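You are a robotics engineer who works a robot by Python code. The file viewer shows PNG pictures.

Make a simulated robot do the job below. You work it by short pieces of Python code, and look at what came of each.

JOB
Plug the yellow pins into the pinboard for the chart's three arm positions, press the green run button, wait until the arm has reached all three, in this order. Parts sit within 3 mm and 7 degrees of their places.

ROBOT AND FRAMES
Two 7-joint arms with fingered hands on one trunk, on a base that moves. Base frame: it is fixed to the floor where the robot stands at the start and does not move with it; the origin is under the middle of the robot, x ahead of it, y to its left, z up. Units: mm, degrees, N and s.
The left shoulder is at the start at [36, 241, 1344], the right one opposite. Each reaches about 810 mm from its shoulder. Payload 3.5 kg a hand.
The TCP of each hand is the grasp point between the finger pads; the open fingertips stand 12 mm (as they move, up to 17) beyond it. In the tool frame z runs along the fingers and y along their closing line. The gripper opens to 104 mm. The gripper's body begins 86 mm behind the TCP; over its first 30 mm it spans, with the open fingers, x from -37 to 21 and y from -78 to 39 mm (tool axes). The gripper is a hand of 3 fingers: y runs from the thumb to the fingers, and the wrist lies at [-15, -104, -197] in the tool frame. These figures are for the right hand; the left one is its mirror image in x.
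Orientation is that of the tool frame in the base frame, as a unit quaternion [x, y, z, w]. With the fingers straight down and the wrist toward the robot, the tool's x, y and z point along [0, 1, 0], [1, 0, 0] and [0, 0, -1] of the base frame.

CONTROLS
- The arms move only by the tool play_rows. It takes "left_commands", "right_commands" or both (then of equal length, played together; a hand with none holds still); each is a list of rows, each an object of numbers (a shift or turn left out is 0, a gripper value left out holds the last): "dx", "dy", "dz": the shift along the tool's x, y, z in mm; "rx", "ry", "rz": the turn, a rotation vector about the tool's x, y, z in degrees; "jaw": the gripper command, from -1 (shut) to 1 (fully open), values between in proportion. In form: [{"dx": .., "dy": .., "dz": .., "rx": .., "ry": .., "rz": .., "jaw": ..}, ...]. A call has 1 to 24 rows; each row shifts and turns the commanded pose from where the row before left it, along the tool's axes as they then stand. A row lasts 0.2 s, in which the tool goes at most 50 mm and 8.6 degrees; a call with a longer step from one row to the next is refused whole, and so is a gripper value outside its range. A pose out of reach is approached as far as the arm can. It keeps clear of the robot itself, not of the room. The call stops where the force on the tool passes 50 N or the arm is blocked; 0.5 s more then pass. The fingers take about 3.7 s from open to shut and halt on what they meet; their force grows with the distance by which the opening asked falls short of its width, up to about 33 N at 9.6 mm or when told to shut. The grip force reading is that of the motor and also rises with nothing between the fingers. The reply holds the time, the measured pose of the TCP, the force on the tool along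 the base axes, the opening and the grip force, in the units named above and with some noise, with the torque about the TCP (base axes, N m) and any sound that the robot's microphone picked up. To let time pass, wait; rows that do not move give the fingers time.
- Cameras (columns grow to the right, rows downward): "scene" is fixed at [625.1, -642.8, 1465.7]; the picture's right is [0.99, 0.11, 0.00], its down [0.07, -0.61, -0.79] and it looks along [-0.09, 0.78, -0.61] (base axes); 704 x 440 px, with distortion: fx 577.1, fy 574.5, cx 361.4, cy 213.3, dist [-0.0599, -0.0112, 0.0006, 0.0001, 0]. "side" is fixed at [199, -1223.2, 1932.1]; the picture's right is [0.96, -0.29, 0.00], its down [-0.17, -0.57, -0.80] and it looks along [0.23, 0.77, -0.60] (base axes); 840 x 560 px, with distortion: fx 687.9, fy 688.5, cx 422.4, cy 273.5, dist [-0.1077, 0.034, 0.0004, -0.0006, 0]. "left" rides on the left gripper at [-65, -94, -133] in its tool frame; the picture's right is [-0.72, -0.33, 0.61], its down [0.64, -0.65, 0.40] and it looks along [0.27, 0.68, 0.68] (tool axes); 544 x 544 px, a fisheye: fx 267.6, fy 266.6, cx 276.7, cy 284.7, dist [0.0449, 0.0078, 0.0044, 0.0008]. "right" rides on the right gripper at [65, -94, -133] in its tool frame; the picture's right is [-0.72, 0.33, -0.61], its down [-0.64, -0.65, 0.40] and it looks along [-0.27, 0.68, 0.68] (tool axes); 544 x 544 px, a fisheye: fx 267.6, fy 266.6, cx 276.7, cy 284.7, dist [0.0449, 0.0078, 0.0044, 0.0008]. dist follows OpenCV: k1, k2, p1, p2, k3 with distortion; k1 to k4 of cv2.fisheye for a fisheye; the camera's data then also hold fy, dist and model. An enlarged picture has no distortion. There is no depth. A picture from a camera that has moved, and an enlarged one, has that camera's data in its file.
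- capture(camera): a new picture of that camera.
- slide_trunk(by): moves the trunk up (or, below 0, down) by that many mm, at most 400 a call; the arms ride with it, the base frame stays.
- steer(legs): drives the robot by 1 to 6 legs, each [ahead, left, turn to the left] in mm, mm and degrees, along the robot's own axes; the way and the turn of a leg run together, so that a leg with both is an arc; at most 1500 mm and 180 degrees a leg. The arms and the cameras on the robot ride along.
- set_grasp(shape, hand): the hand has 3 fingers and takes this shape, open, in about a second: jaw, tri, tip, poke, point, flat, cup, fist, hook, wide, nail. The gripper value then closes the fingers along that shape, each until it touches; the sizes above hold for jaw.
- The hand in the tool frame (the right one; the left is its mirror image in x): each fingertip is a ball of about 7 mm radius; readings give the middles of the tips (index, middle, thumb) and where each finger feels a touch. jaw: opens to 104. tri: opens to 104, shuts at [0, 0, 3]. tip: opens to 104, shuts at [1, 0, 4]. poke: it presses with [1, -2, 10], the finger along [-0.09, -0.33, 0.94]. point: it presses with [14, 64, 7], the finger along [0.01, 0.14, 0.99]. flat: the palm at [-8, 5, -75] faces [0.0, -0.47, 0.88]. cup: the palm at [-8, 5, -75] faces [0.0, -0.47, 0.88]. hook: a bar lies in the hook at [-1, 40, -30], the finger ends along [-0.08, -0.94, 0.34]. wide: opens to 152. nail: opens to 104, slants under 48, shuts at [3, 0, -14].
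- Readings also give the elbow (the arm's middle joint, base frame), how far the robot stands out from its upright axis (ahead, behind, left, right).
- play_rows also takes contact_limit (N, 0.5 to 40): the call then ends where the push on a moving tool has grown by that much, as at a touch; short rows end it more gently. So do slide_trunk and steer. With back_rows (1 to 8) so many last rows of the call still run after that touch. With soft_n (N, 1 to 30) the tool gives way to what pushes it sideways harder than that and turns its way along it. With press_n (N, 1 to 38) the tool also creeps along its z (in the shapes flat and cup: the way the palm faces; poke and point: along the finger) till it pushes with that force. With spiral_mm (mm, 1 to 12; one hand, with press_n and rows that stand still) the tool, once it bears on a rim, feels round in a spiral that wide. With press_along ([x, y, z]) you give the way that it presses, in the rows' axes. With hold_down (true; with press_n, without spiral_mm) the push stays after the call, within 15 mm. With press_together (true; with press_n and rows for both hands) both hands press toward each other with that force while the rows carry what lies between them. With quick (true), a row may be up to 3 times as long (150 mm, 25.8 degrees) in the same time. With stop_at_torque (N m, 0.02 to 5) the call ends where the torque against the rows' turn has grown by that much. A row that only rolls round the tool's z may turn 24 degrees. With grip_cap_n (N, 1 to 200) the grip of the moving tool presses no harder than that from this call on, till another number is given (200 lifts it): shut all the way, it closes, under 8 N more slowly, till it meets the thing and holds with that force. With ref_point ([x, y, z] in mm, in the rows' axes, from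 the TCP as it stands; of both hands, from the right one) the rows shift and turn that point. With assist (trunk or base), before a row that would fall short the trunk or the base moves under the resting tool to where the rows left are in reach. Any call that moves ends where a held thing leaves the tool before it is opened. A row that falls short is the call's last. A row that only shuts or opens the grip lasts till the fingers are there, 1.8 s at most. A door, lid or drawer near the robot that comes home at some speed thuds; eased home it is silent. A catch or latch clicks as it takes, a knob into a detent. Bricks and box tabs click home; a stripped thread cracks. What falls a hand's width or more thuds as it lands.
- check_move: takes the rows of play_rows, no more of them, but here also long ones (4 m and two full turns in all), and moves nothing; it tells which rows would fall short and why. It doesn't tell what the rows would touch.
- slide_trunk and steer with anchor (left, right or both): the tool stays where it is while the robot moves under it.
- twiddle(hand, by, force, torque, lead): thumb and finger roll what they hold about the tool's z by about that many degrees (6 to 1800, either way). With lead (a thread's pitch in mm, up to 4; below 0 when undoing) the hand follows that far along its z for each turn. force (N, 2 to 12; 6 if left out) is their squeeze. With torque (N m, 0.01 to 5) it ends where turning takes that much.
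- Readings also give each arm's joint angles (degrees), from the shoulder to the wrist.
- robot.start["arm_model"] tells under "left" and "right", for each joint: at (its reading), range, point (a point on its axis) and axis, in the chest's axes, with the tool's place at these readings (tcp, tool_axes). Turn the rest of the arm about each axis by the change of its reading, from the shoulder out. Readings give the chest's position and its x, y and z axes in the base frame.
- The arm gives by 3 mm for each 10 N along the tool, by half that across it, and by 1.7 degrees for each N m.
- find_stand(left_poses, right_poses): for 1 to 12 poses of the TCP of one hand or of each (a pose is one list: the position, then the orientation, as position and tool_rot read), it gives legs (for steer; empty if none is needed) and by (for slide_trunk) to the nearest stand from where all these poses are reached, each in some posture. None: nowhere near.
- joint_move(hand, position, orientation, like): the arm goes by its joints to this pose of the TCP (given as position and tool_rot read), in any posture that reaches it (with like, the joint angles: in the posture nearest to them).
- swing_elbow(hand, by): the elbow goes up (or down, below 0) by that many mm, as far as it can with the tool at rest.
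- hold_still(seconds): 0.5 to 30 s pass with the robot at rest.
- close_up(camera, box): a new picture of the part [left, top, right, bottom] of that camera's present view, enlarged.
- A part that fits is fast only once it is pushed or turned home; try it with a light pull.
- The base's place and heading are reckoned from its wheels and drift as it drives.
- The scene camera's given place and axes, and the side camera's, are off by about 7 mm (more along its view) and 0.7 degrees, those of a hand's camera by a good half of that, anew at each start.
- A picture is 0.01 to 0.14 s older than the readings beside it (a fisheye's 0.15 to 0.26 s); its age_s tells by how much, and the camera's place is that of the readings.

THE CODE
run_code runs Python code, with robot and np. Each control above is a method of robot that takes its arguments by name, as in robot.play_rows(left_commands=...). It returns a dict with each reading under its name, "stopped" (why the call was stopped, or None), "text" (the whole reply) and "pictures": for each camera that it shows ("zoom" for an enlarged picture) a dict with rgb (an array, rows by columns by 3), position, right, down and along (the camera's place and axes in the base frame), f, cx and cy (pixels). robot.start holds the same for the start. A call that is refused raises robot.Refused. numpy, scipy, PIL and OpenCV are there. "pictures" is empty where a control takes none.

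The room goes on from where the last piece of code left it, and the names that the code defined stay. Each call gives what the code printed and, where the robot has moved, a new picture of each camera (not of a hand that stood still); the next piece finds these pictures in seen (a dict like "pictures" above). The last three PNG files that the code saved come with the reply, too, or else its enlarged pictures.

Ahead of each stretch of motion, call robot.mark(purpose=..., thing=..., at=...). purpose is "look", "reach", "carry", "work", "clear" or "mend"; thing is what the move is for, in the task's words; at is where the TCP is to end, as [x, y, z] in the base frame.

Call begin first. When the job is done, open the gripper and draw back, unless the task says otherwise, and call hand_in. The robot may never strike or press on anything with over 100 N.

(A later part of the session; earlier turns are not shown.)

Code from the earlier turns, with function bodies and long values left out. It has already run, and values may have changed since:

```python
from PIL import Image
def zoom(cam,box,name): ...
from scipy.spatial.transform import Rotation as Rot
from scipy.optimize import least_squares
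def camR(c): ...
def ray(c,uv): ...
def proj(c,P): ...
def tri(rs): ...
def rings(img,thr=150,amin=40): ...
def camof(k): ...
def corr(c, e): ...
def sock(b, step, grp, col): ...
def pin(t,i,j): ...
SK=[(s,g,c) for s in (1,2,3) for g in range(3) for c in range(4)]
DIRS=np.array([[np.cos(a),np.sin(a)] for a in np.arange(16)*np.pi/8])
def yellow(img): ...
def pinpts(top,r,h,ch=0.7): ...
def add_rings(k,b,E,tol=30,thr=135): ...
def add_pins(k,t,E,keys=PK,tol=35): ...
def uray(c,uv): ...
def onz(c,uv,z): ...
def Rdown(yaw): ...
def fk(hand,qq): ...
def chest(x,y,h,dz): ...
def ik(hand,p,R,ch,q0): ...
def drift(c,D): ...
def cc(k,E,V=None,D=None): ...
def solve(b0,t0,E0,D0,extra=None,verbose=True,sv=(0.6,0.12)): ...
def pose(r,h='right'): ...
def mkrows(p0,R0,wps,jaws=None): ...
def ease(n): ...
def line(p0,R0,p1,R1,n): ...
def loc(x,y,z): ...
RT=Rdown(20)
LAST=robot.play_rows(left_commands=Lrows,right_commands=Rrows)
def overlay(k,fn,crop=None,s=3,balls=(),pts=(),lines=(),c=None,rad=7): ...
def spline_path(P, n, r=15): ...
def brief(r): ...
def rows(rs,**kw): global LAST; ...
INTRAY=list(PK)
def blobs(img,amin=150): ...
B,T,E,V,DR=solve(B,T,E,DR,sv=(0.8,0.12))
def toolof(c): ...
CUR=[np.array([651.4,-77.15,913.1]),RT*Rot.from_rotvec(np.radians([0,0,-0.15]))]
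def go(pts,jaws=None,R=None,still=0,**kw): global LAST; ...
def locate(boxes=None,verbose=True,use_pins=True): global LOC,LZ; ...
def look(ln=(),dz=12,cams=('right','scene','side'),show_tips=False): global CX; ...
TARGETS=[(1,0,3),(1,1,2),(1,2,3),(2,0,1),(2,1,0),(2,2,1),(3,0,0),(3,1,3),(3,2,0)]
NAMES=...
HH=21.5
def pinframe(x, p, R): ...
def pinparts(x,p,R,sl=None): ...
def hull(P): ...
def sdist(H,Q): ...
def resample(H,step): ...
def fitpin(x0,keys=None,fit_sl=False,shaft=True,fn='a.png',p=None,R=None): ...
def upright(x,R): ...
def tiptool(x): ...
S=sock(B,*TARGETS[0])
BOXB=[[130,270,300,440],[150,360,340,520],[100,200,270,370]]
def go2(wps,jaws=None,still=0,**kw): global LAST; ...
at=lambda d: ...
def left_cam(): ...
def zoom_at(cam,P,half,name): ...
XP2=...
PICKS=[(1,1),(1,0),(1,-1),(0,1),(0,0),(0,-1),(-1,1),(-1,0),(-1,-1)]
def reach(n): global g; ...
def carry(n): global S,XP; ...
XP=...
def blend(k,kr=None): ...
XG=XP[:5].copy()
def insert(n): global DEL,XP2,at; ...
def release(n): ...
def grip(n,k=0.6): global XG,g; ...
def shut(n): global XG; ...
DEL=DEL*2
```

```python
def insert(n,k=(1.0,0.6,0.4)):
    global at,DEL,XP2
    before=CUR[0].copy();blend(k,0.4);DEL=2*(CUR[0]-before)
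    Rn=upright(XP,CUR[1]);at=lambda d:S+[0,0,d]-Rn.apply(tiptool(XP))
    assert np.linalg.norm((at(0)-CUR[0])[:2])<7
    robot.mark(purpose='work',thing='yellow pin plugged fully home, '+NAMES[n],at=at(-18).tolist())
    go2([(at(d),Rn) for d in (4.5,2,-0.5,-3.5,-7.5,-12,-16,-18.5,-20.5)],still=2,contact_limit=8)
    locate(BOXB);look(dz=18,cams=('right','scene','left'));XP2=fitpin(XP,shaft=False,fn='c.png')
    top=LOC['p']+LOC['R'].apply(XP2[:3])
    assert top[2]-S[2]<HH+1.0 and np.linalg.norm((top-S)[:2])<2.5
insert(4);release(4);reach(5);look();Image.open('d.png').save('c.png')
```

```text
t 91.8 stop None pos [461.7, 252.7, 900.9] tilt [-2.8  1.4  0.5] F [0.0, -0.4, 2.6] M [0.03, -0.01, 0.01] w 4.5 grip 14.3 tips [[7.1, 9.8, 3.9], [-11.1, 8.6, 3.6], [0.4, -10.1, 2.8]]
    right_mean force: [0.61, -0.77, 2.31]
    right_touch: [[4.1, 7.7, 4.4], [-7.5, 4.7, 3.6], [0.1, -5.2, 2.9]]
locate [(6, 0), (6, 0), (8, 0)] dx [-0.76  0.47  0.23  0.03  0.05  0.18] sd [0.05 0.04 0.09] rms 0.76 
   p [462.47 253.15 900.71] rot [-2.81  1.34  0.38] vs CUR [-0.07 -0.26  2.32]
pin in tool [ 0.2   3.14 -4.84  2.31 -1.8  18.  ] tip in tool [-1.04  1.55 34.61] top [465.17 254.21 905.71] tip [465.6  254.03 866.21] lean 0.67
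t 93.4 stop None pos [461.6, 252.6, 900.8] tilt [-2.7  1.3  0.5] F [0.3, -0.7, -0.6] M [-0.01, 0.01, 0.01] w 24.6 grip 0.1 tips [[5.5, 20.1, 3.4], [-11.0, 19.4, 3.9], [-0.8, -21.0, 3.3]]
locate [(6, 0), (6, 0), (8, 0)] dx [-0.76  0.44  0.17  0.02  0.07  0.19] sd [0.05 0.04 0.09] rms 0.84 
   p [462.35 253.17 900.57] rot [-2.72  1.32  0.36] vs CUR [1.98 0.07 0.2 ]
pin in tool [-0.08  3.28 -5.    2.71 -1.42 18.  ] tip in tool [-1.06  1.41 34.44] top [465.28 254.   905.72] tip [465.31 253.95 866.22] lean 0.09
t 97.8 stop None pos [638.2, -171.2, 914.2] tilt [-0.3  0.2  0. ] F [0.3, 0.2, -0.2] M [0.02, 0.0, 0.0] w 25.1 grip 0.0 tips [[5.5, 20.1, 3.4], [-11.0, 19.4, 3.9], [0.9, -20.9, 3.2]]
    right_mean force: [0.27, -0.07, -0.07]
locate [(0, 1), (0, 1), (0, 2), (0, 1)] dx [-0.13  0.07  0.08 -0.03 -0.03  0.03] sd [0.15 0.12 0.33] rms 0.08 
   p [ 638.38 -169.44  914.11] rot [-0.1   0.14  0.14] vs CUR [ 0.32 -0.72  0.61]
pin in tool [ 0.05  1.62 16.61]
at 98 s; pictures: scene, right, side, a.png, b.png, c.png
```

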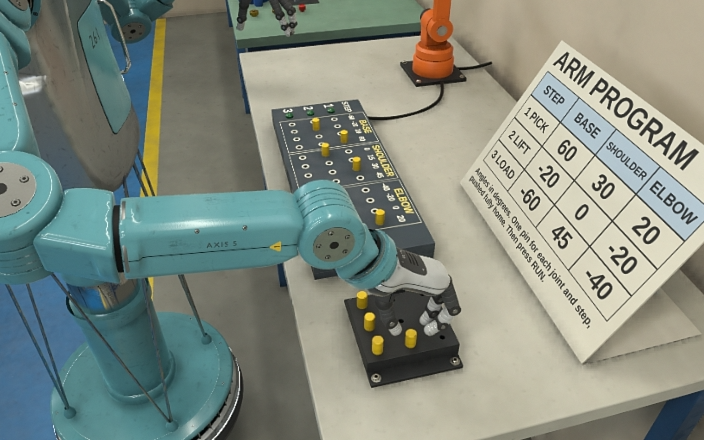

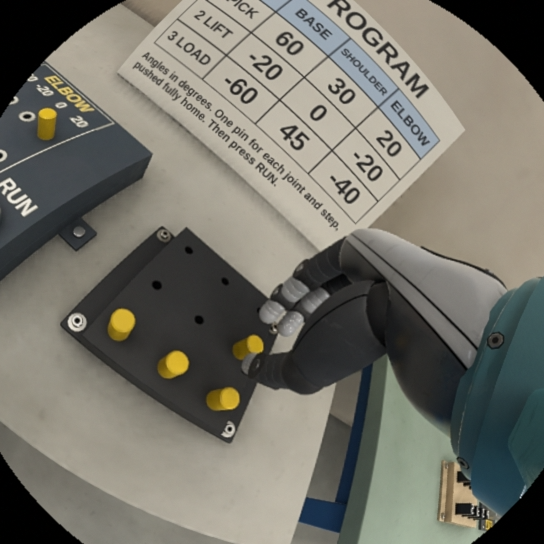

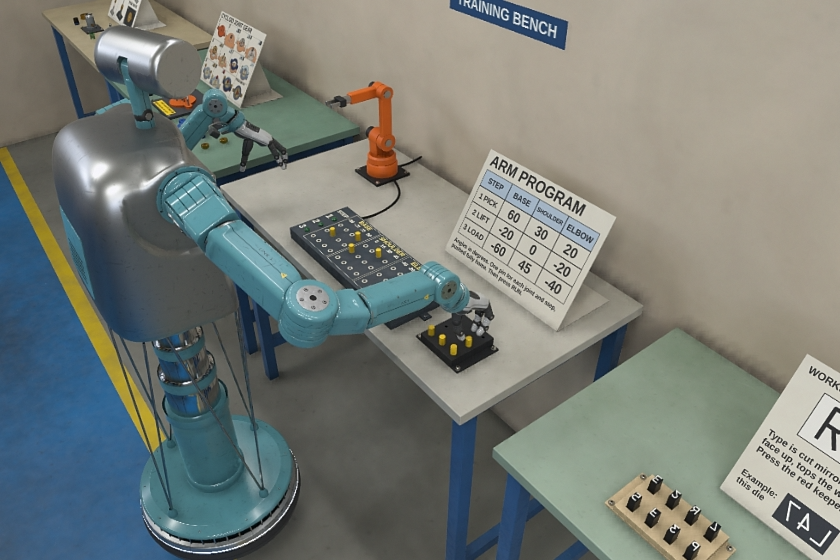

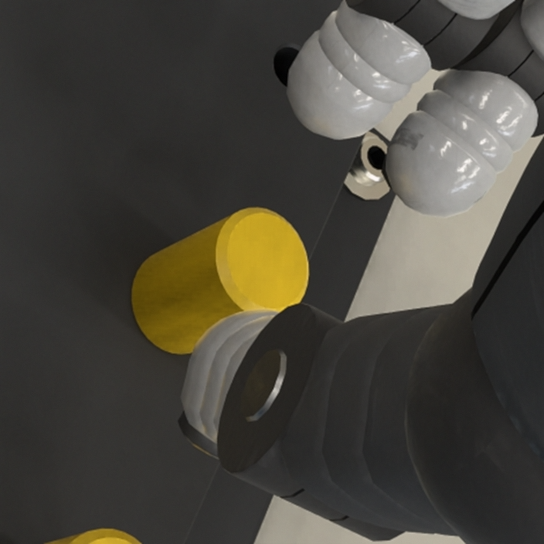

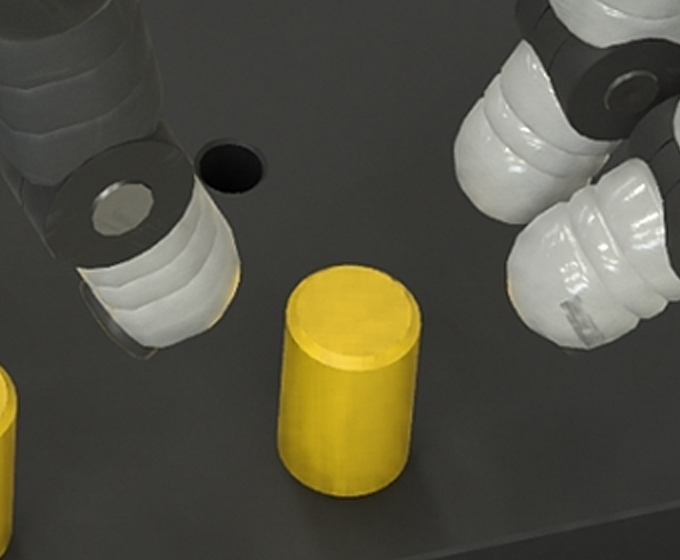

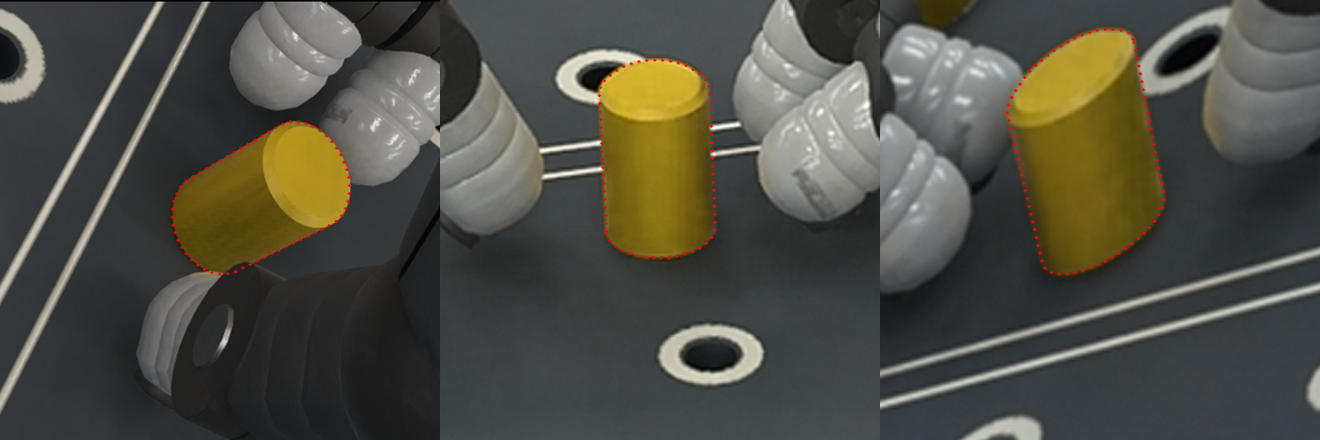

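```python
grip(5,k=[0.6,0.6,0.4]);carry(5)
```

```text
t 99.2 stop None pos [638.5, -169.9, 892.9] tilt [-0.3  0.2  0. ] F [0.4, -0.3, 0.3] M [-0.01, 0.02, -0.01] w 25.1 grip 0.1 tips [[5.5, 20.1, 3.4], [-11.0, 19.4, 3.9], [0.9, -20.9, 3.2]]
locate [(0, 2), (0, 1), (0, 2), (0, 1)] dx [ 0.66  0.35  0.81 -0.06 -0.03  0.02] sd [0.11 0.09 0.28] rms 0.17 
   p [ 638.21 -168.92  893.69] rot [-0.07  0.13  0.13] vs CUR [ 0.15 -0.2   0.18]
pin in tool [-0.45  1.63 -3.82  0.    0.  ]
t 101.5 stop None pos [638.5, -169.8, 893.0] tilt [-0.3  0.2  0. ] F [0.2, 1.6, 0.1] M [0.05, 0.01, -0.04] w 4.2 grip 11.5 tips [[5.0, 8.8, 5.4], [-11.3, 7.2, 2.0], [0.6, -12.0, 2.7]]
    right_mean force: [0.02, 0.48, 0.19]
    right_touch: [[3.4, 5.1, 5.0], [-7.2, 4.0, 3.1], [-0.1, -7.1, 3.9]]
locate [(0, 2), (0, 1), (0, 2), (0, 1)] dx [ 0.4   0.39  0.35 -0.05 -0.06  0.01] sd [0.11 0.09 0.28] rms 0.11 
   p [ 638.03 -168.79  893.36] rot [-0.1   0.19  0.12] vs CUR [-0.03 -0.07 -0.14]
pin in tool [-1.23  1.02 -4.49 -0.33 -0.22 18.  ] tip in tool [-1.38  1.24 35.01] top [ 639.4  -169.62  897.85] tip [ 639.69 -169.54  858.36] lean 0.44
t 105.4 stop None pos [519.9, 105.9, 926.4] tilt [0.1 0.2 0.2] F [-0.5, 0.4, 0.1] M [0.01, 0.01, -0.01] w 4.1 grip 14.0 tips [[6.4, 8.1, 3.3], [-11.1, 6.9, 3.8], [0.6, -12.0, 2.7]]
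    right_mean force: [0.21, 0.09, -0.3]
    right_touch: [[2.3, 4.4, 3.3], [-6.7, 3.3, 3.5], [-1.1, -7.2, 2.9]]
locate [(9, 0), (5, 0), (8, 0)] dx [-0.02 -0.54  1.   -0.04  0.09  0.07] sd [0.08 0.07 0.09] rms 0.4 
   p [519.75 106.24 926.15] rot [0.3  0.2  0.12] vs CUR [ 1.13 -0.25  0.02]
pin in tool [-1.21  1.1  -4.87 -0.51  0.14 18.  ] tip in tool [-1.11  1.45 34.63] top [521.23 105.47 931.  ] tip [521.29 105.74 891.5 ] lean 0.4
socket [519.99 105.66 884.12]
at 105 s; pictures: scene, right, side, a.png, b.png, c.png
```

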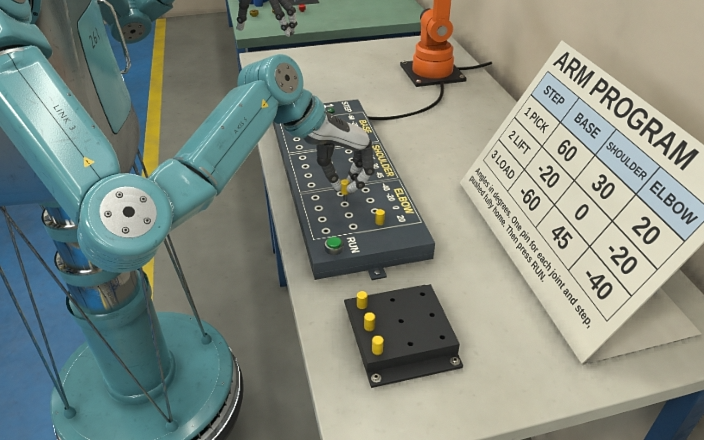

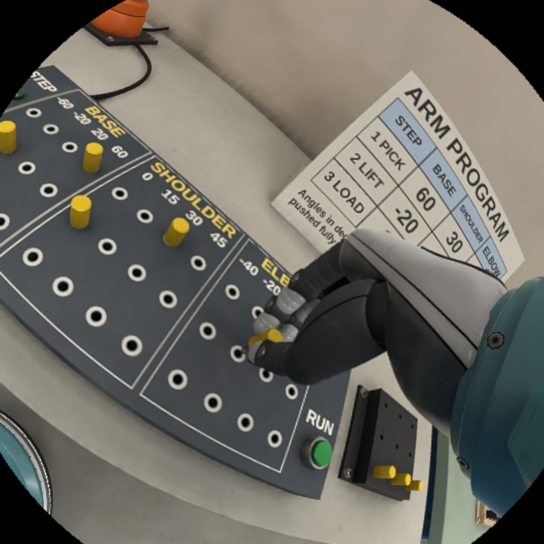

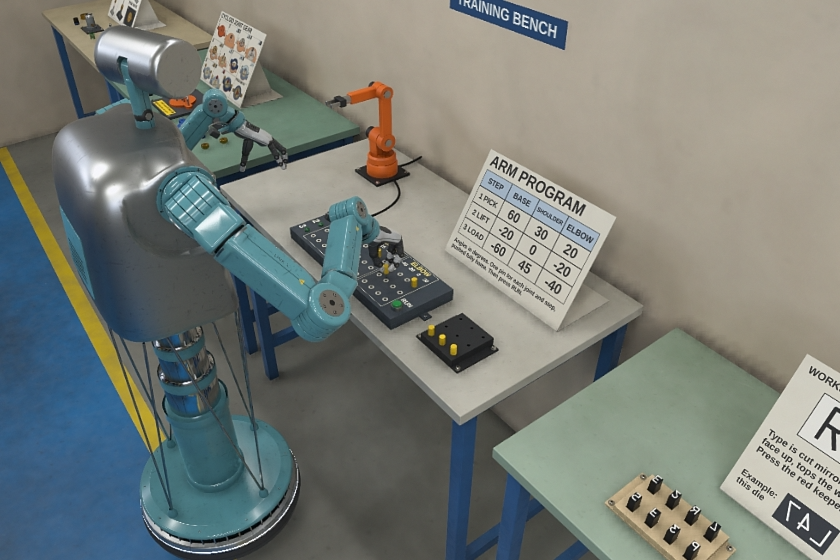

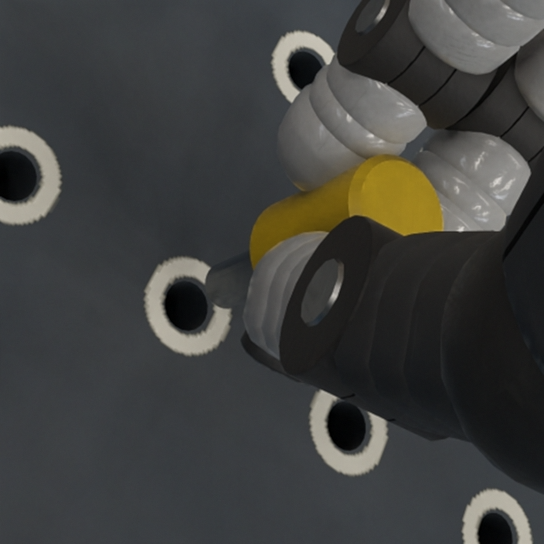

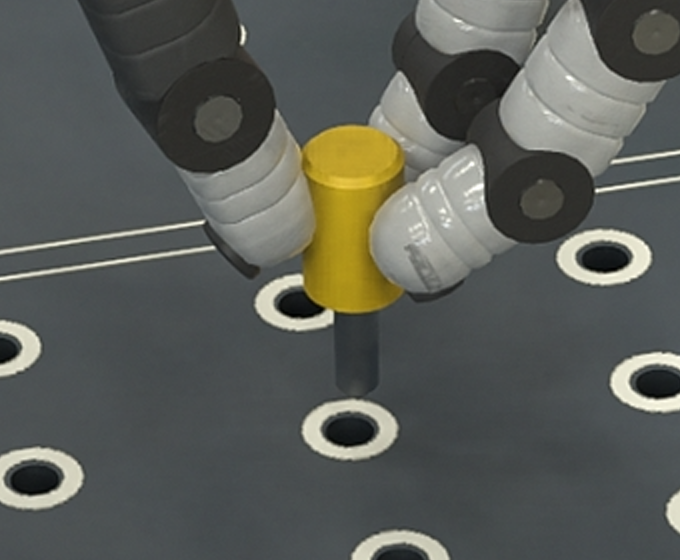

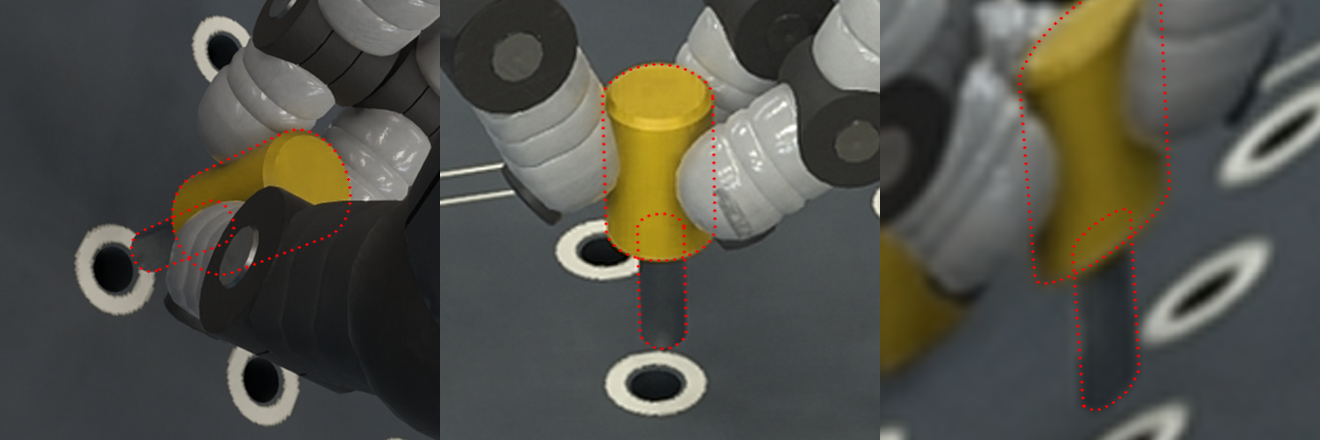

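```python
def locate(boxes=None,verbose=True,use_pins=True):
    c0=robot.capture(camera='right')['pictures']['right'];p,R=toolof(c0)
    boxes=boxes or [[170,270,340,440],[200,330,360,480],[60,180,250,360],[100,250,260,410],[10,90,130,220]]
    obs=[];global LZ;LZ=[]
    SP=np.array([sock(B,*s) for s in SK]);UP=[0]+list(range(7,16));ALL=list(range(16))
    for bx in boxes:
        z=robot.close_up(camera='right',box=bx)['pictures']['zoom'];c=corr(z,E['right']);LZ.append(z)
        front=(SP-c['position'])@c['along']>20
        P=proj(c,SP);o=[]
        for r in rings(z['rgb'],thr=125):
            d=np.linalg.norm(P-r[:2],axis=1)+1e3*~front;i=np.argmin(d)
            if d[i]<0.5*r[3]+3: o.append((SP[i],np.array(r[:2])))
        o2=[]
        if INTRAY and use_pins:
            PP=np.array([pin(T,*s) for s in INTRAY]);P=proj(c,PP-[0,0,11])
            for b in blobs(z['rgb']):
                d=np.linalg.norm(P-b['c'],axis=1);i=np.argmin(d);X=pinpts(PP[i],T[6],T[7])
                e=(proj(c,X)@DIRS.T).max(0)-b['sup'];w=e[:8]+e[8:]
                tgt=np.linalg.norm((PP[i]-p)[:2])<10
                if tgt:
                    if d[i]<25 and abs(w[0])<2.5 and LAST['right_gripper_width']>19: o2.append((X,b['sup'],UP))
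                elif d[i]<25 and b['sol']>0.975 and np.abs(w).max()<2.5: o2.append((X,b['sup'],ALL))
        obs.append((c,o,o2))
    def mv(c,x):
        Rx=Rot.from_rotvec(np.radians(x[3:]));c2=dict(c);c2['position']=Rx.apply(c['position']-p)+p+x[:3]
        for a in('right','down','along'): c2[a]=Rx.apply(c[a])
        return c2
    def res(x):
        out=[x[:3]/1.2,x[3:]/0.12]
        for c,o,o2 in obs:
            c2=mv(c,x)
            if o: out.append((proj(c2,[a for a,_ in o])-[u for _,u in o]).ravel()/0.5)
            for X,s,ix in o2: out.append(((proj(c2,X)@DIRS.T).max(0)-s)[ix]/1.0)
        return np.concatenate(out)
    s=least_squares(res,np.zeros(6),loss='soft_l1',f_scale=2);x=s.x
    sd=np.sqrt(np.diag(np.linalg.inv(s.jac.T@s.jac)))
    global LOC;LOC=dict(p=p+x[:3],R=Rot.from_rotvec(np.radians(x[3:]))*R,x=x,mv=lambda c:mv(c,x),p0=p,R0=R,full=mv(corr(c0,E['right']),x))
    if verbose: print('locate',[(len(o),len(o2)) for _,o,o2 in obs],'dx',x.round(2),'sd',sd[:3].round(2),'rms',s.fun[6:].std().round(2) if len(s.fun)>6 else None,'\n   p',LOC['p'].round(2),'rot',np.degrees((RT.inv()*LOC['R']).as_rotvec()).round(2),'vs CUR',(LOC['p']-CUR[0]).round(2))
    return LOC['p'],LOC['R']
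insert(5);release(5);reach(6);look();Image.open('d.png').save('c.png')
```

```text
t 107.1 stop stopped in row 6 (right hand): the force on the tool changed by as much as was asked; the commanded pose now lies on the row's line, as far along as the tool got pos [519.1, 104.2, 919.2] tilt [ 0.3 -0.4  0.2] F [0.2, 0.3, 1.1] M [0.05, 0.0, 0.01] w 4.5 grip 13.8 tips [[6.4, 8.1, 3.3], [-11.1, 6.9, 3.8], [0.6, -12.0, 2.7]]
    right_touch: [[3.0, 5.0, 3.5], [-7.5, 4.1, 4.4], [0.3, -6.7, 2.9]]
    stopped in row 6 (right hand): the force on the tool changed by as much as was asked; the commanded pose now lies on the row's line, as far along as the tool got
locate [(8, 0), (4, 0), (8, 0)] dx [ 0.74  0.18  0.44 -0.04 -0.01  0.06] sd [0.07 0.06 0.1 ] rms 0.38 
   p [518.3  104.76 918.63] rot [ 0.34 -0.34  0.13] vs CUR [-0.8   0.56 -0.57]
pin in tool [-1.01  1.07 -5.08 -0.16 -0.72 18.  ] tip in tool [-1.5   1.18 34.42] top [519.67 104.21 923.71] tip [519.8  103.48 884.21] lean 1.08
Traceback (most recent call last):
  File "code41", line 41, in <module>
    insert(5);release(5);reach(6);look();Image.open('d.png').save('c.png')
    ~~~~~~^^^
  File "code39", line 11, in insert
    assert top[2]-S[2]<HH+1.0 and np.linalg.norm((top-S)[:2])<2.5
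           ^^^^^^^^^^^^^^^^^^^^^^^^^^^^^^^^^^^^^^^^^^^^^^^^^^^^^^
AssertionError
at 107 s; pictures: scene, right, side, a.png, b.png, c.png
```

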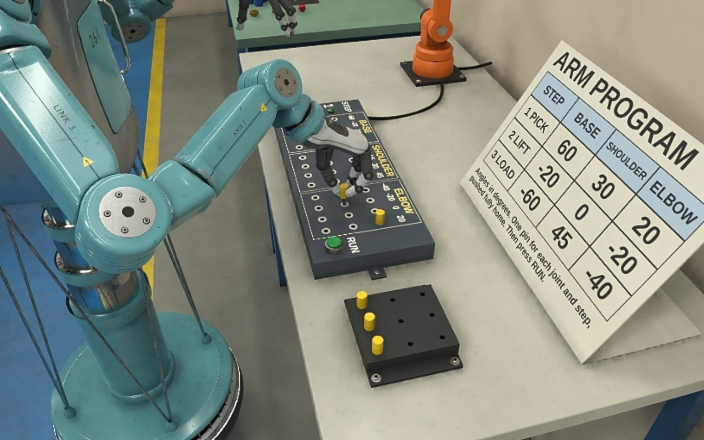

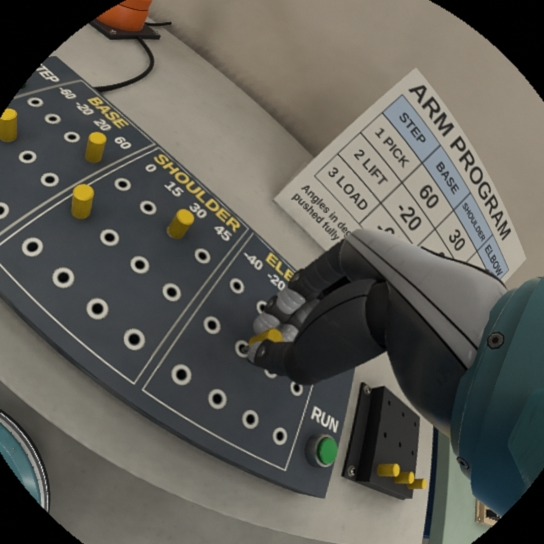

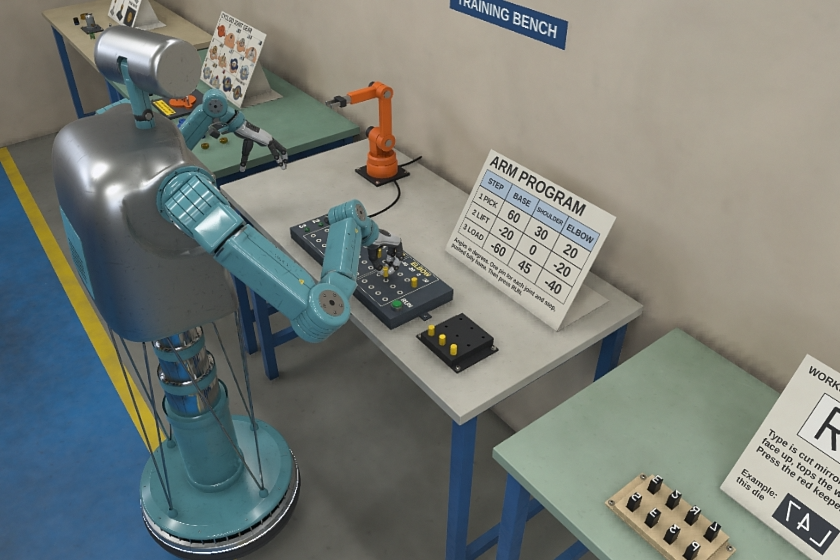

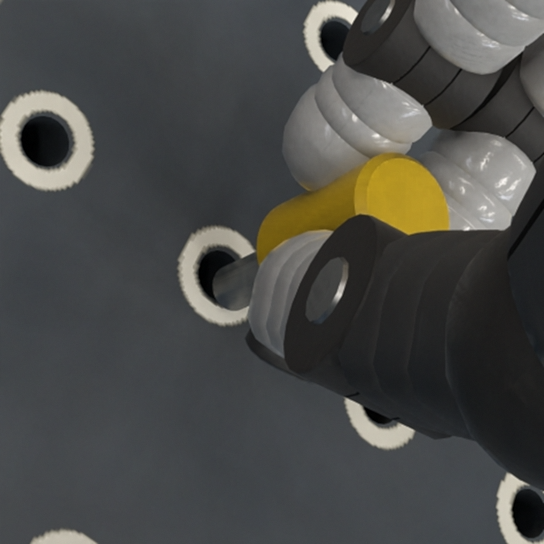

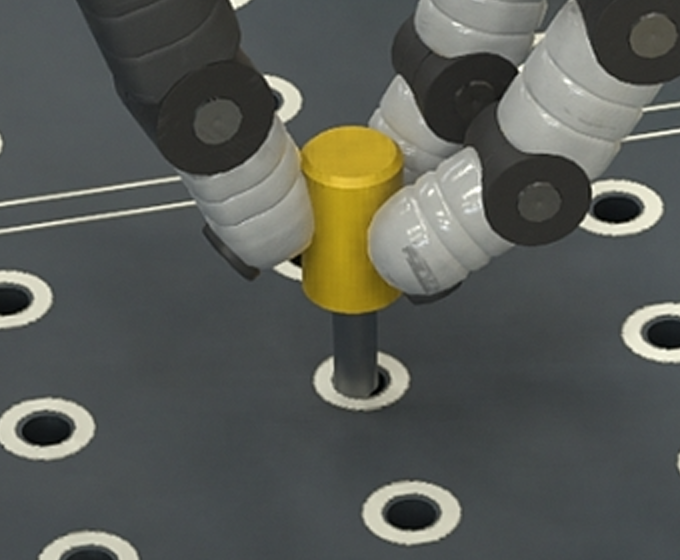

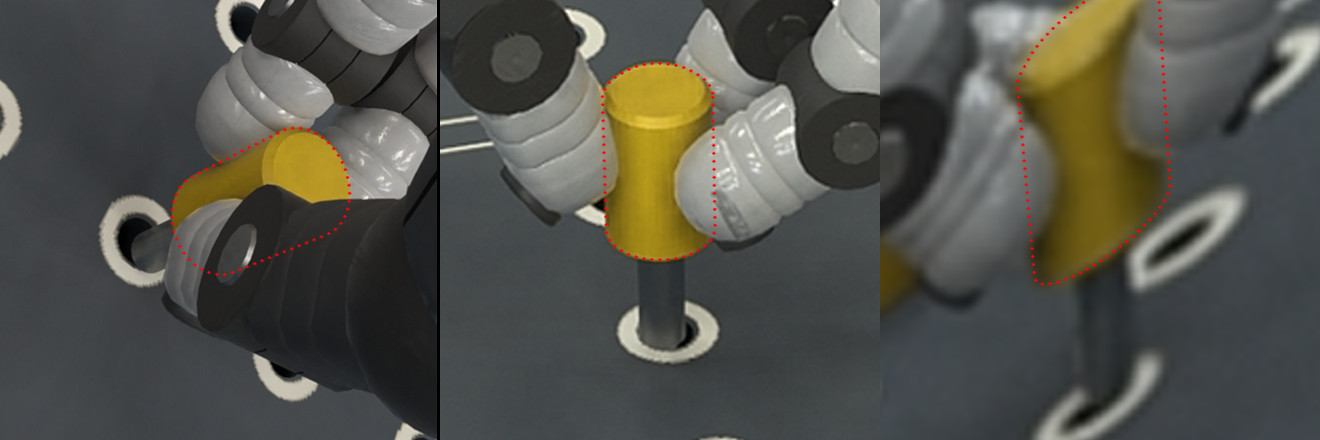

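```python
XP=fitpin(XP2,fn='d.png')
CUR[:]=LOC['p']-[0,0,0.3],LOC['R']
Rn=CUR[1];at=lambda d:S+[0,0,d]-Rn.apply(tiptool(XP))
print(at(0)-CUR[0])
robot.mark(purpose='mend',thing='yellow pin off the socket rim, '+NAMES[5],at=at(0.5).tolist())
go([CUR[0]+[0,0.4,1.2],at(0.8)],still=2)
locate(BOXB);look(dz=18,cams=('right','scene','left'));XP=fitpin(XP,fn='c.png');print(S)
```

```text
pin in tool [-1.05  1.1  -5.07 -0.03 -0.48 18.  ] tip in tool [-1.38  1.13 34.44] top [519.72 104.18 923.69] tip [519.71 103.57 884.19] lean 0.88
[0.2806285  2.08651677 0.21908821]
t 108.7 stop None pos [518.6, 106.5, 918.8] tilt [ 0.4 -0.3  0.2] F [-0.8, 0.4, 0.9] M [0.0, 0.01, 0.03] w 4.4 grip 13.7 tips [[6.4, 8.1, 3.3], [-11.1, 6.9, 3.8], [0.6, -12.0, 2.7]]
    right_mean force: [-0.04, 0.28, 0.09]
    right_touch: [[3.0, 5.8, 4.6], [-7.2, 4.7, 3.6], [0.4, -7.9, 2.6]]
locate [(8, 0), (5, 0), (8, 0)] dx [-0.24  0.17  0.47  0.   -0.    0.04] sd [0.06 0.05 0.09] rms 0.41 
   p [518.63 106.65 918.86] rot [ 0.38 -0.28  0.11] vs CUR [ 0.05 -0.19 -0.49]
pin in tool [-0.99  1.12 -5.07 -0.08 -0.64 18.01] tip in tool [-1.43  1.17 34.43] top [520.04 106.13 923.93] tip [520.07 105.47 884.43] lean 0.97
[519.98890428 105.66028992 884.11800385]
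at 109 s; pictures: scene, side, a.png, b.png, c.png
```

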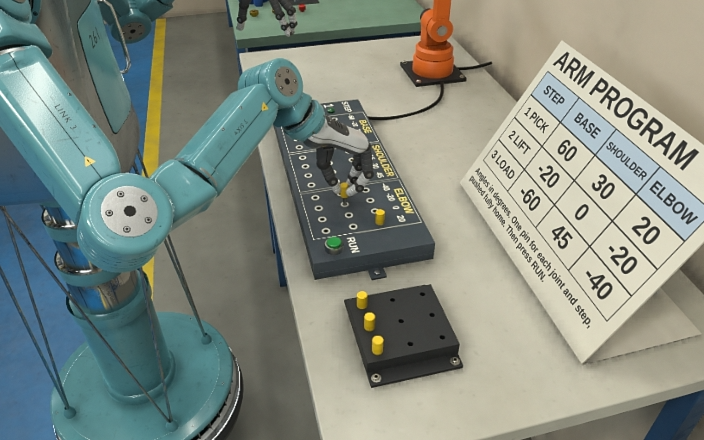

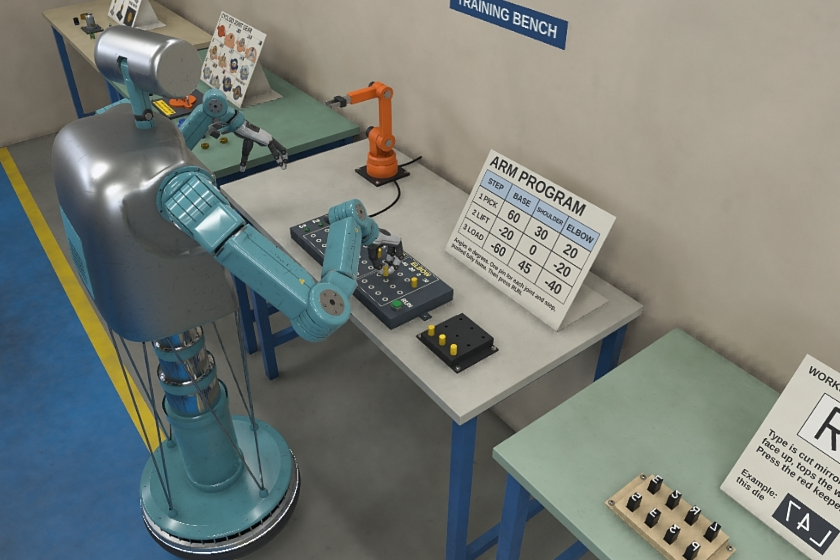

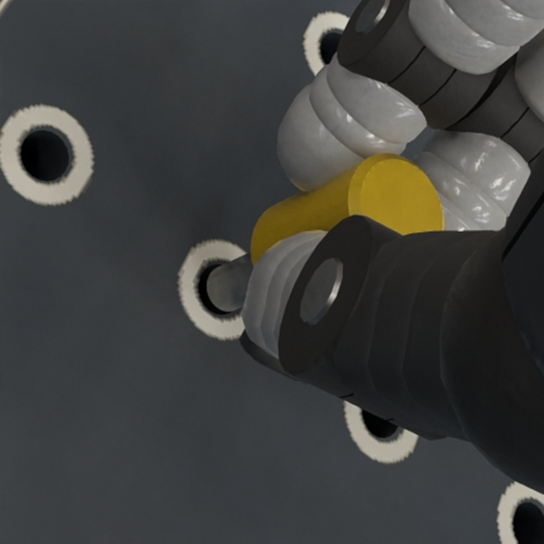

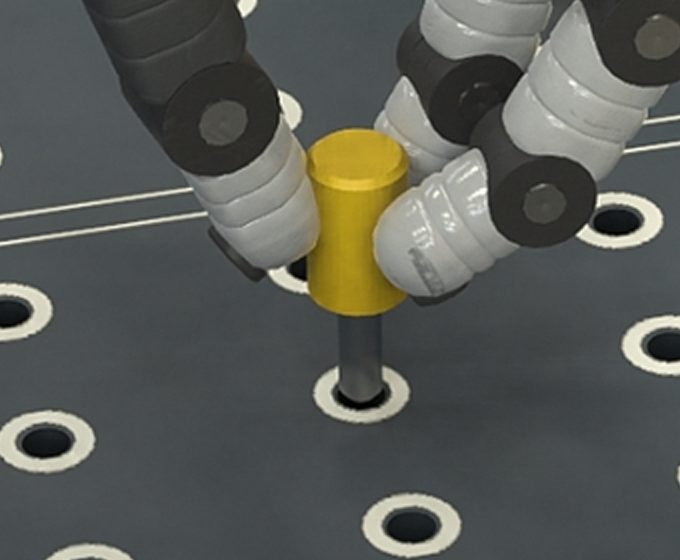

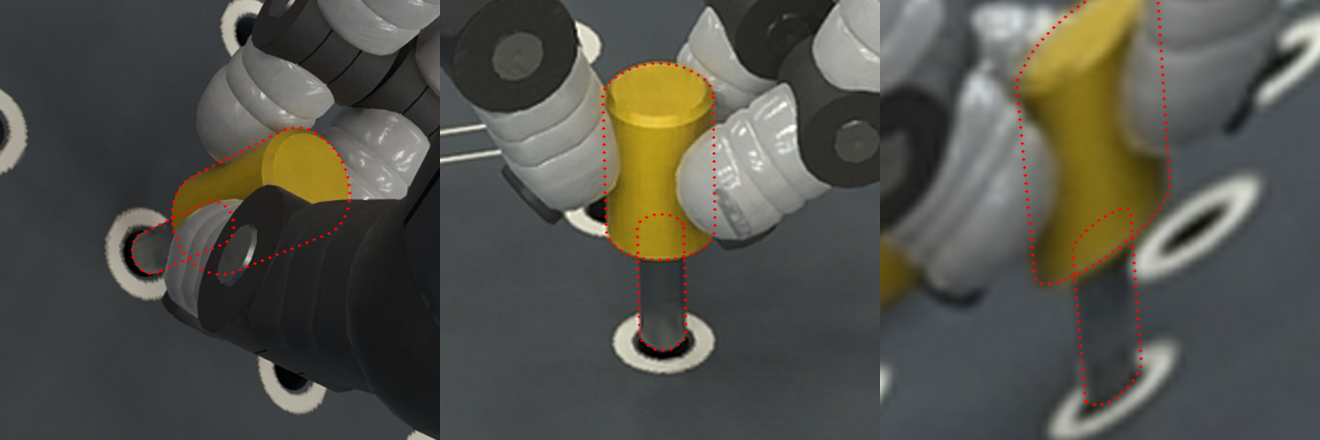

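```python
robot.mark(purpose='work',thing='yellow pin plugged fully home, '+NAMES[5],at=at(-18).tolist())
go([at(d) for d in (-1,-3.5,-7.5,-12,-16,-18.5,-20.5)],still=2,contact_limit=8)
locate(BOXB);look(dz=18,cams=('right','scene','left'));XP2=fitpin(XP,shaft=False,fn='c.png')
top=LOC['p']+LOC['R'].apply(XP2[:3]);assert top[2]-S[2]<HH+1.0
DEL=np.array([2.,-1,0]);release(5);reach(6);look();Image.open('d.png').save('c.png')
```

```text
t 110.6 stop None pos [519.6, 105.8, 899.5] tilt [ 0.2 -0.3  0.2] F [-0.7, -2.0, 4.6] M [-0.03, -0.03, 0.01] w 5.5 grip 14.5 tips [[7.3, 7.4, 3.9], [-11.3, 6.9, 2.5], [0.6, -12.0, 2.7]]
    right_mean force: [-0.03, -2.1, 4.43]
    right_touch: [[2.5, 3.7, 4.7], [-7.0, 3.6, 5.0], [-1.4, -6.8, 3.3]]
locate [(7, 0), (4, 0), (7, 0)] dx [-0.66  0.9   0.8   0.02  0.03  0.15] sd [0.05 0.04 0.1 ] rms 0.46 
   p [518.49 107.83 900.4 ] rot [ 0.26 -0.33  0.15] vs CUR [-0.03  0.96  2.36]
pin in tool [-1.1   0.99 -5.35 -0.14 -2.63 18.  ] tip in tool [-2.91  1.09 34.11] top [519.81 107.17 905.75] tip [520.42 105.23 866.3 ] lean 2.95
t 112.1 stop None pos [518.4, 107.7, 899.5] tilt [ 0.4 -0.3  0.2] F [-0.3, -0.4, -0.4] M [0.02, 0.0, -0.01] w 25.7 grip 0.0 tips [[5.7, 20.6, 3.7], [-10.9, 20.2, 4.4], [-1.4, -20.7, 3.5]]
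locate [(7, 0), (4, 0), (7, 0)] dx [0.27 0.66 0.09 0.02 0.02 0.11] sd [0.05 0.04 0.09] rms 0.48 
   p [518.25 108.89 900.07] rot [ 0.4  -0.32  0.13] vs CUR [0.73 1.52 0.03]
pin in tool [-3.36  0.94 -5.69 -0.31  0.25 18.  ] tip in tool [-3.18  1.15 33.81] top [520.3  106.1  905.77] tip [520.26 106.03 866.27] lean 0.12
t 115.2 stop None pos [570.0, -109.0, 910.9] tilt [0.3 0.2 0.2] F [-0.2, -0.8, 0.2] M [0.0, -0.03, -0.02] w 26.0 grip 0.0 tips [[5.7, 20.6, 3.7], [-10.9, 20.2, 4.4], [-0.5, -21.4, 3.0]]
    right_mean force: [0.08, -0.07, 0.09]
locate [(0, 1), (0, 1), (1, 0), (0, 0), (14, 0)] dx [-0.59  0.12  0.94  0.03  0.02 -0.07] sd [0.13 0.08 0.15] rms 0.27 
   p [ 570.2  -108.41  912.84] rot [0.22 0.18 0.11] vs CUR [ 0.96  0.36 -0.66]
pin in tool [-0.75  0.73 15.33]
at 115 s; pictures: scene, right, side, a.png, b.png, c.png
```

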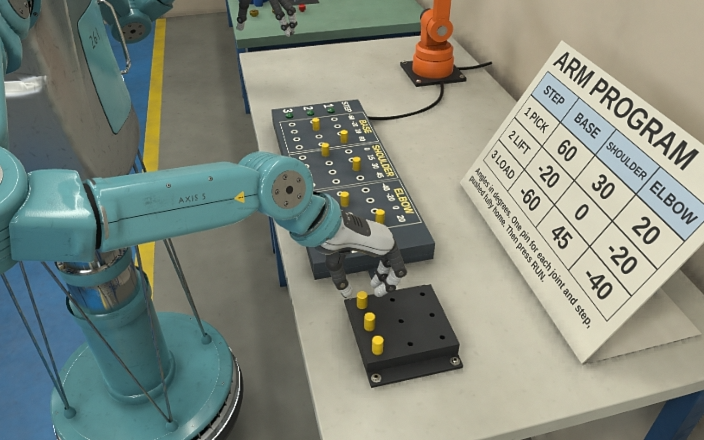

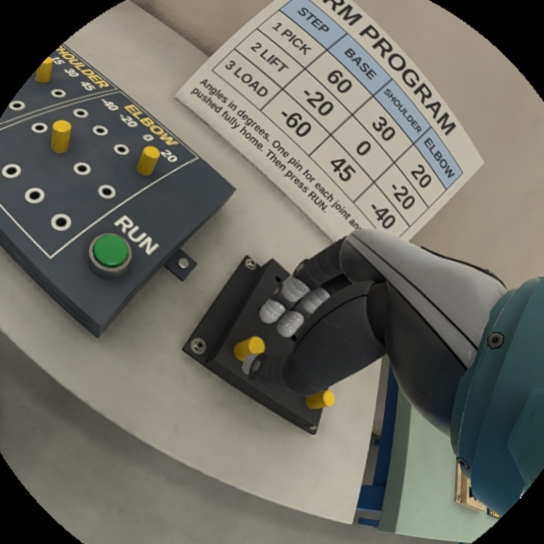

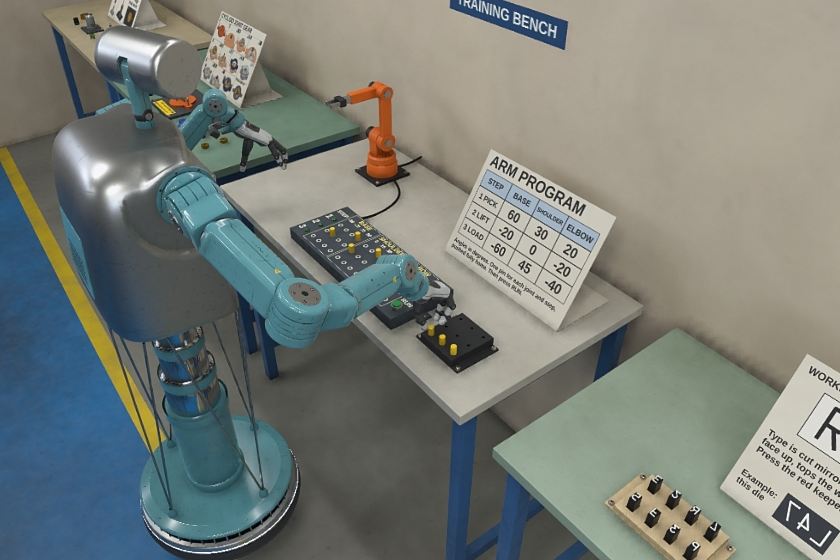

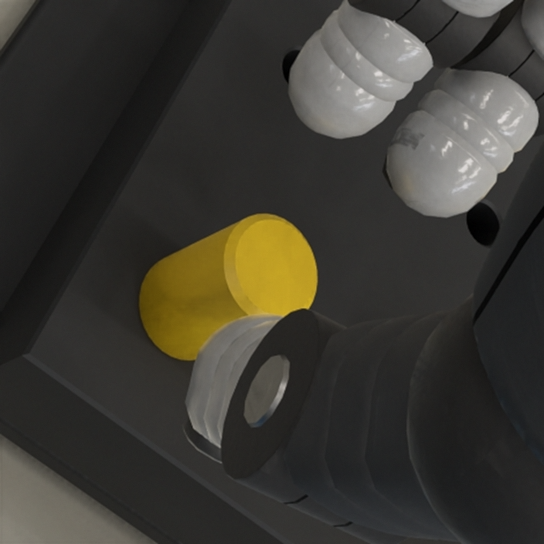

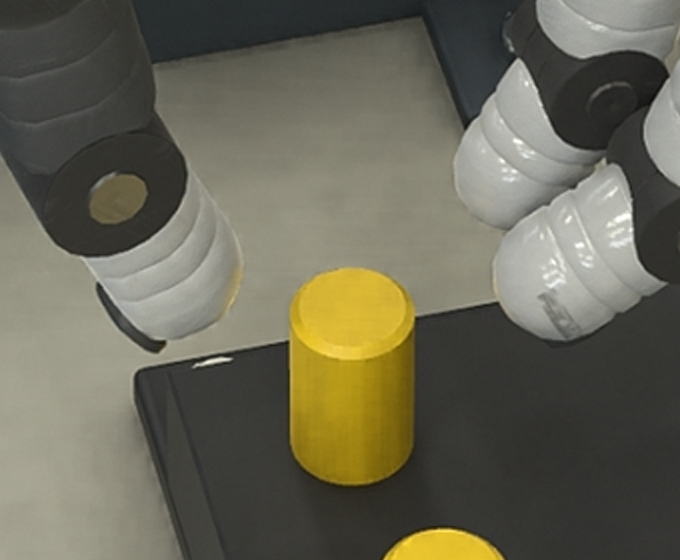

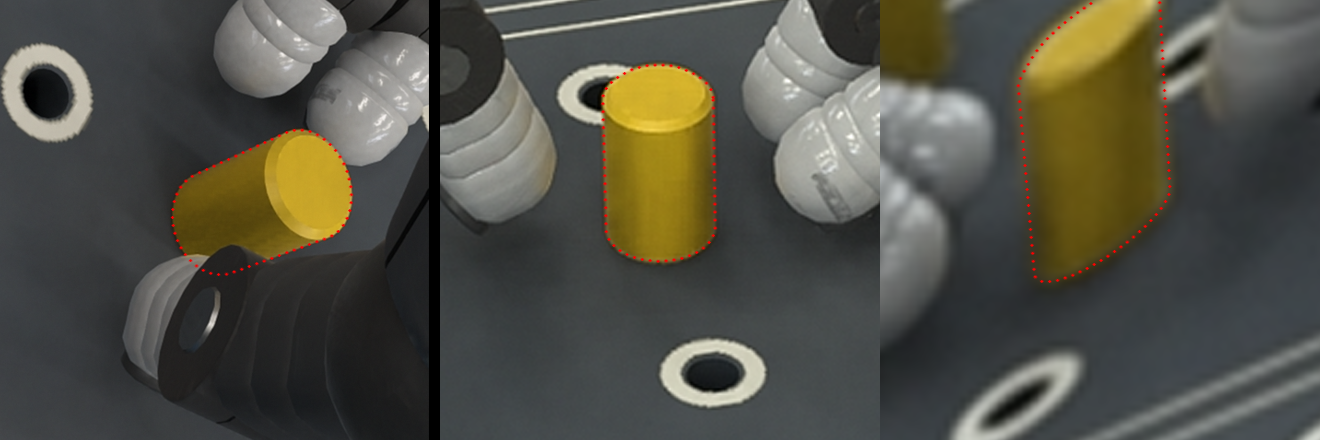

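```python
def carry(n):
    global S,XP
    S=sock(B,*TARGETS[n]);Rn=upright(XG,RT);h=S+[0,0,5.5]-Rn.apply(tiptool(XG));p=CUR[0]
    robot.mark(purpose='carry',thing='yellow pin to the pinboard, '+NAMES[n],at=(h-[0,0,23.5]).tolist())
    d=np.linalg.norm((h-p)[:2]);h=h-[0.0035*d,0,0]
    pts=spline_path([p,[p[0],p[1],962],[h[0],h[1],960],h],int(11+d/45),r=[(34,55),(50,24)])
    rv=(CUR[1].inv()*Rn).as_rotvec()
    wps=[(q,CUR[1]*Rot.from_rotvec(rv*np.linalg.norm((q-p)[:2])/d)) for q in pts]
    ck=robot.check_move(right_commands=mkrows(CUR[0],CUR[1],wps))['text'];assert 'every row is in reach' in ck,ck
    INTRAY.remove(PICKS[n])
    go2(wps,still=2)
    locate(BOXB);look(dz=18,cams=('right','scene','left'));XP=fitpin(XG,fn='c.png');print('socket',S.round(2))
grip(6,k=[0.6,0.6,0.4]);carry(6)
```

```text
t 116.4 stop None pos [570.1, -109.7, 894.4] tilt [0.3 0.2 0.2] F [-0.3, -0.1, 0.0] M [-0.04, -0.01, 0.02] w 26.0 grip 0.1 tips [[5.7, 20.6, 3.7], [-10.9, 20.2, 4.4], [-0.5, -21.4, 3.0]]
locate [(0, 1), (0, 1), (1, 0), (0, 0), (15, 0)] dx [-1.53 -1.02  1.77  0.04 -0.01  0.  ] sd [0.08 0.06 0.08] rms 0.27 
   p [ 569.41 -108.9   897.27] rot [0.22 0.22 0.08] vs CUR [ 0.18 -0.13  3.77]
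pin in tool [-0.51  1.58 -0.24  0.    0.  ]
t 118.4 stop None pos [570.0, -109.5, 894.4] tilt [0.3 0.2 0.2] F [0.7, -0.1, -0.7] M [0.0, 0.01, 0.03] w 6.7 grip 10.0 tips [[6.1, 10.4, 4.3], [-10.9, 8.1, 3.5], [0.0, -12.2, 3.1]]
    right_mean force: [0.03, -0.13, 0.31]
    right_touch: [[2.9, 5.8, 3.8], [-7.0, 4.7, 4.1], [-0.8, -5.4, 2.9]]
locate [(0, 0), (0, 1), (1, 0), (0, 0), (15, 0)] dx [-1.7  -1.3  -0.96 -0.02 -0.03 -0.02] sd [0.08 0.07 0.09] rms 0.29 
   p [ 569.25 -109.04  894.63] rot [0.21 0.17 0.11] vs CUR [ 0.01 -0.27  1.13]
pin in tool [-0.39  2.05 -3.69  1.24 -1.19 18.  ] tip in tool [-1.22  1.2  35.8 ] top [ 571.33 -108.72  898.31] tip [ 570.63 -109.72  858.82] lean 1.77
t 123.3 stop None pos [377.0, 359.6, 924.5] tilt [-1.5  1.2  0.1] F [0.7, 0.0, -0.3] M [-0.03, -0.02, 0.01] w 7.7 grip 9.8 tips [[6.1, 8.1, 2.9], [-11.5, 7.5, 2.5], [0.0, -12.2, 3.1]]
    right_mean force: [0.3, 0.26, -0.12]
    right_touch: [[3.2, 5.1, 3.5], [-7.2, 3.6, 3.0], [-1.1, -5.3, 3.2]]
locate [(2, 0), (3, 0), (0, 0)] dx [-0.33 -0.93  1.61 -0.04  0.01  0.04] sd [0.28 0.21 0.33] rms 0.25 
   p [376.68 359.18 925.54] rot [-1.63  1.17 -0.06] vs CUR [0.23 0.39 0.16]
pin in tool [-1.38  2.14 -3.16  0.66  0.17 18.  ] tip in tool [-1.27  1.69 36.34] top [379.11 358.52 928.73] tip [379.42 359.62 889.25] lean 1.65
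socket [380.2  359.01 884.12]
at 123 s; pictures: scene, right, side, a.png, b.png, c.png
```

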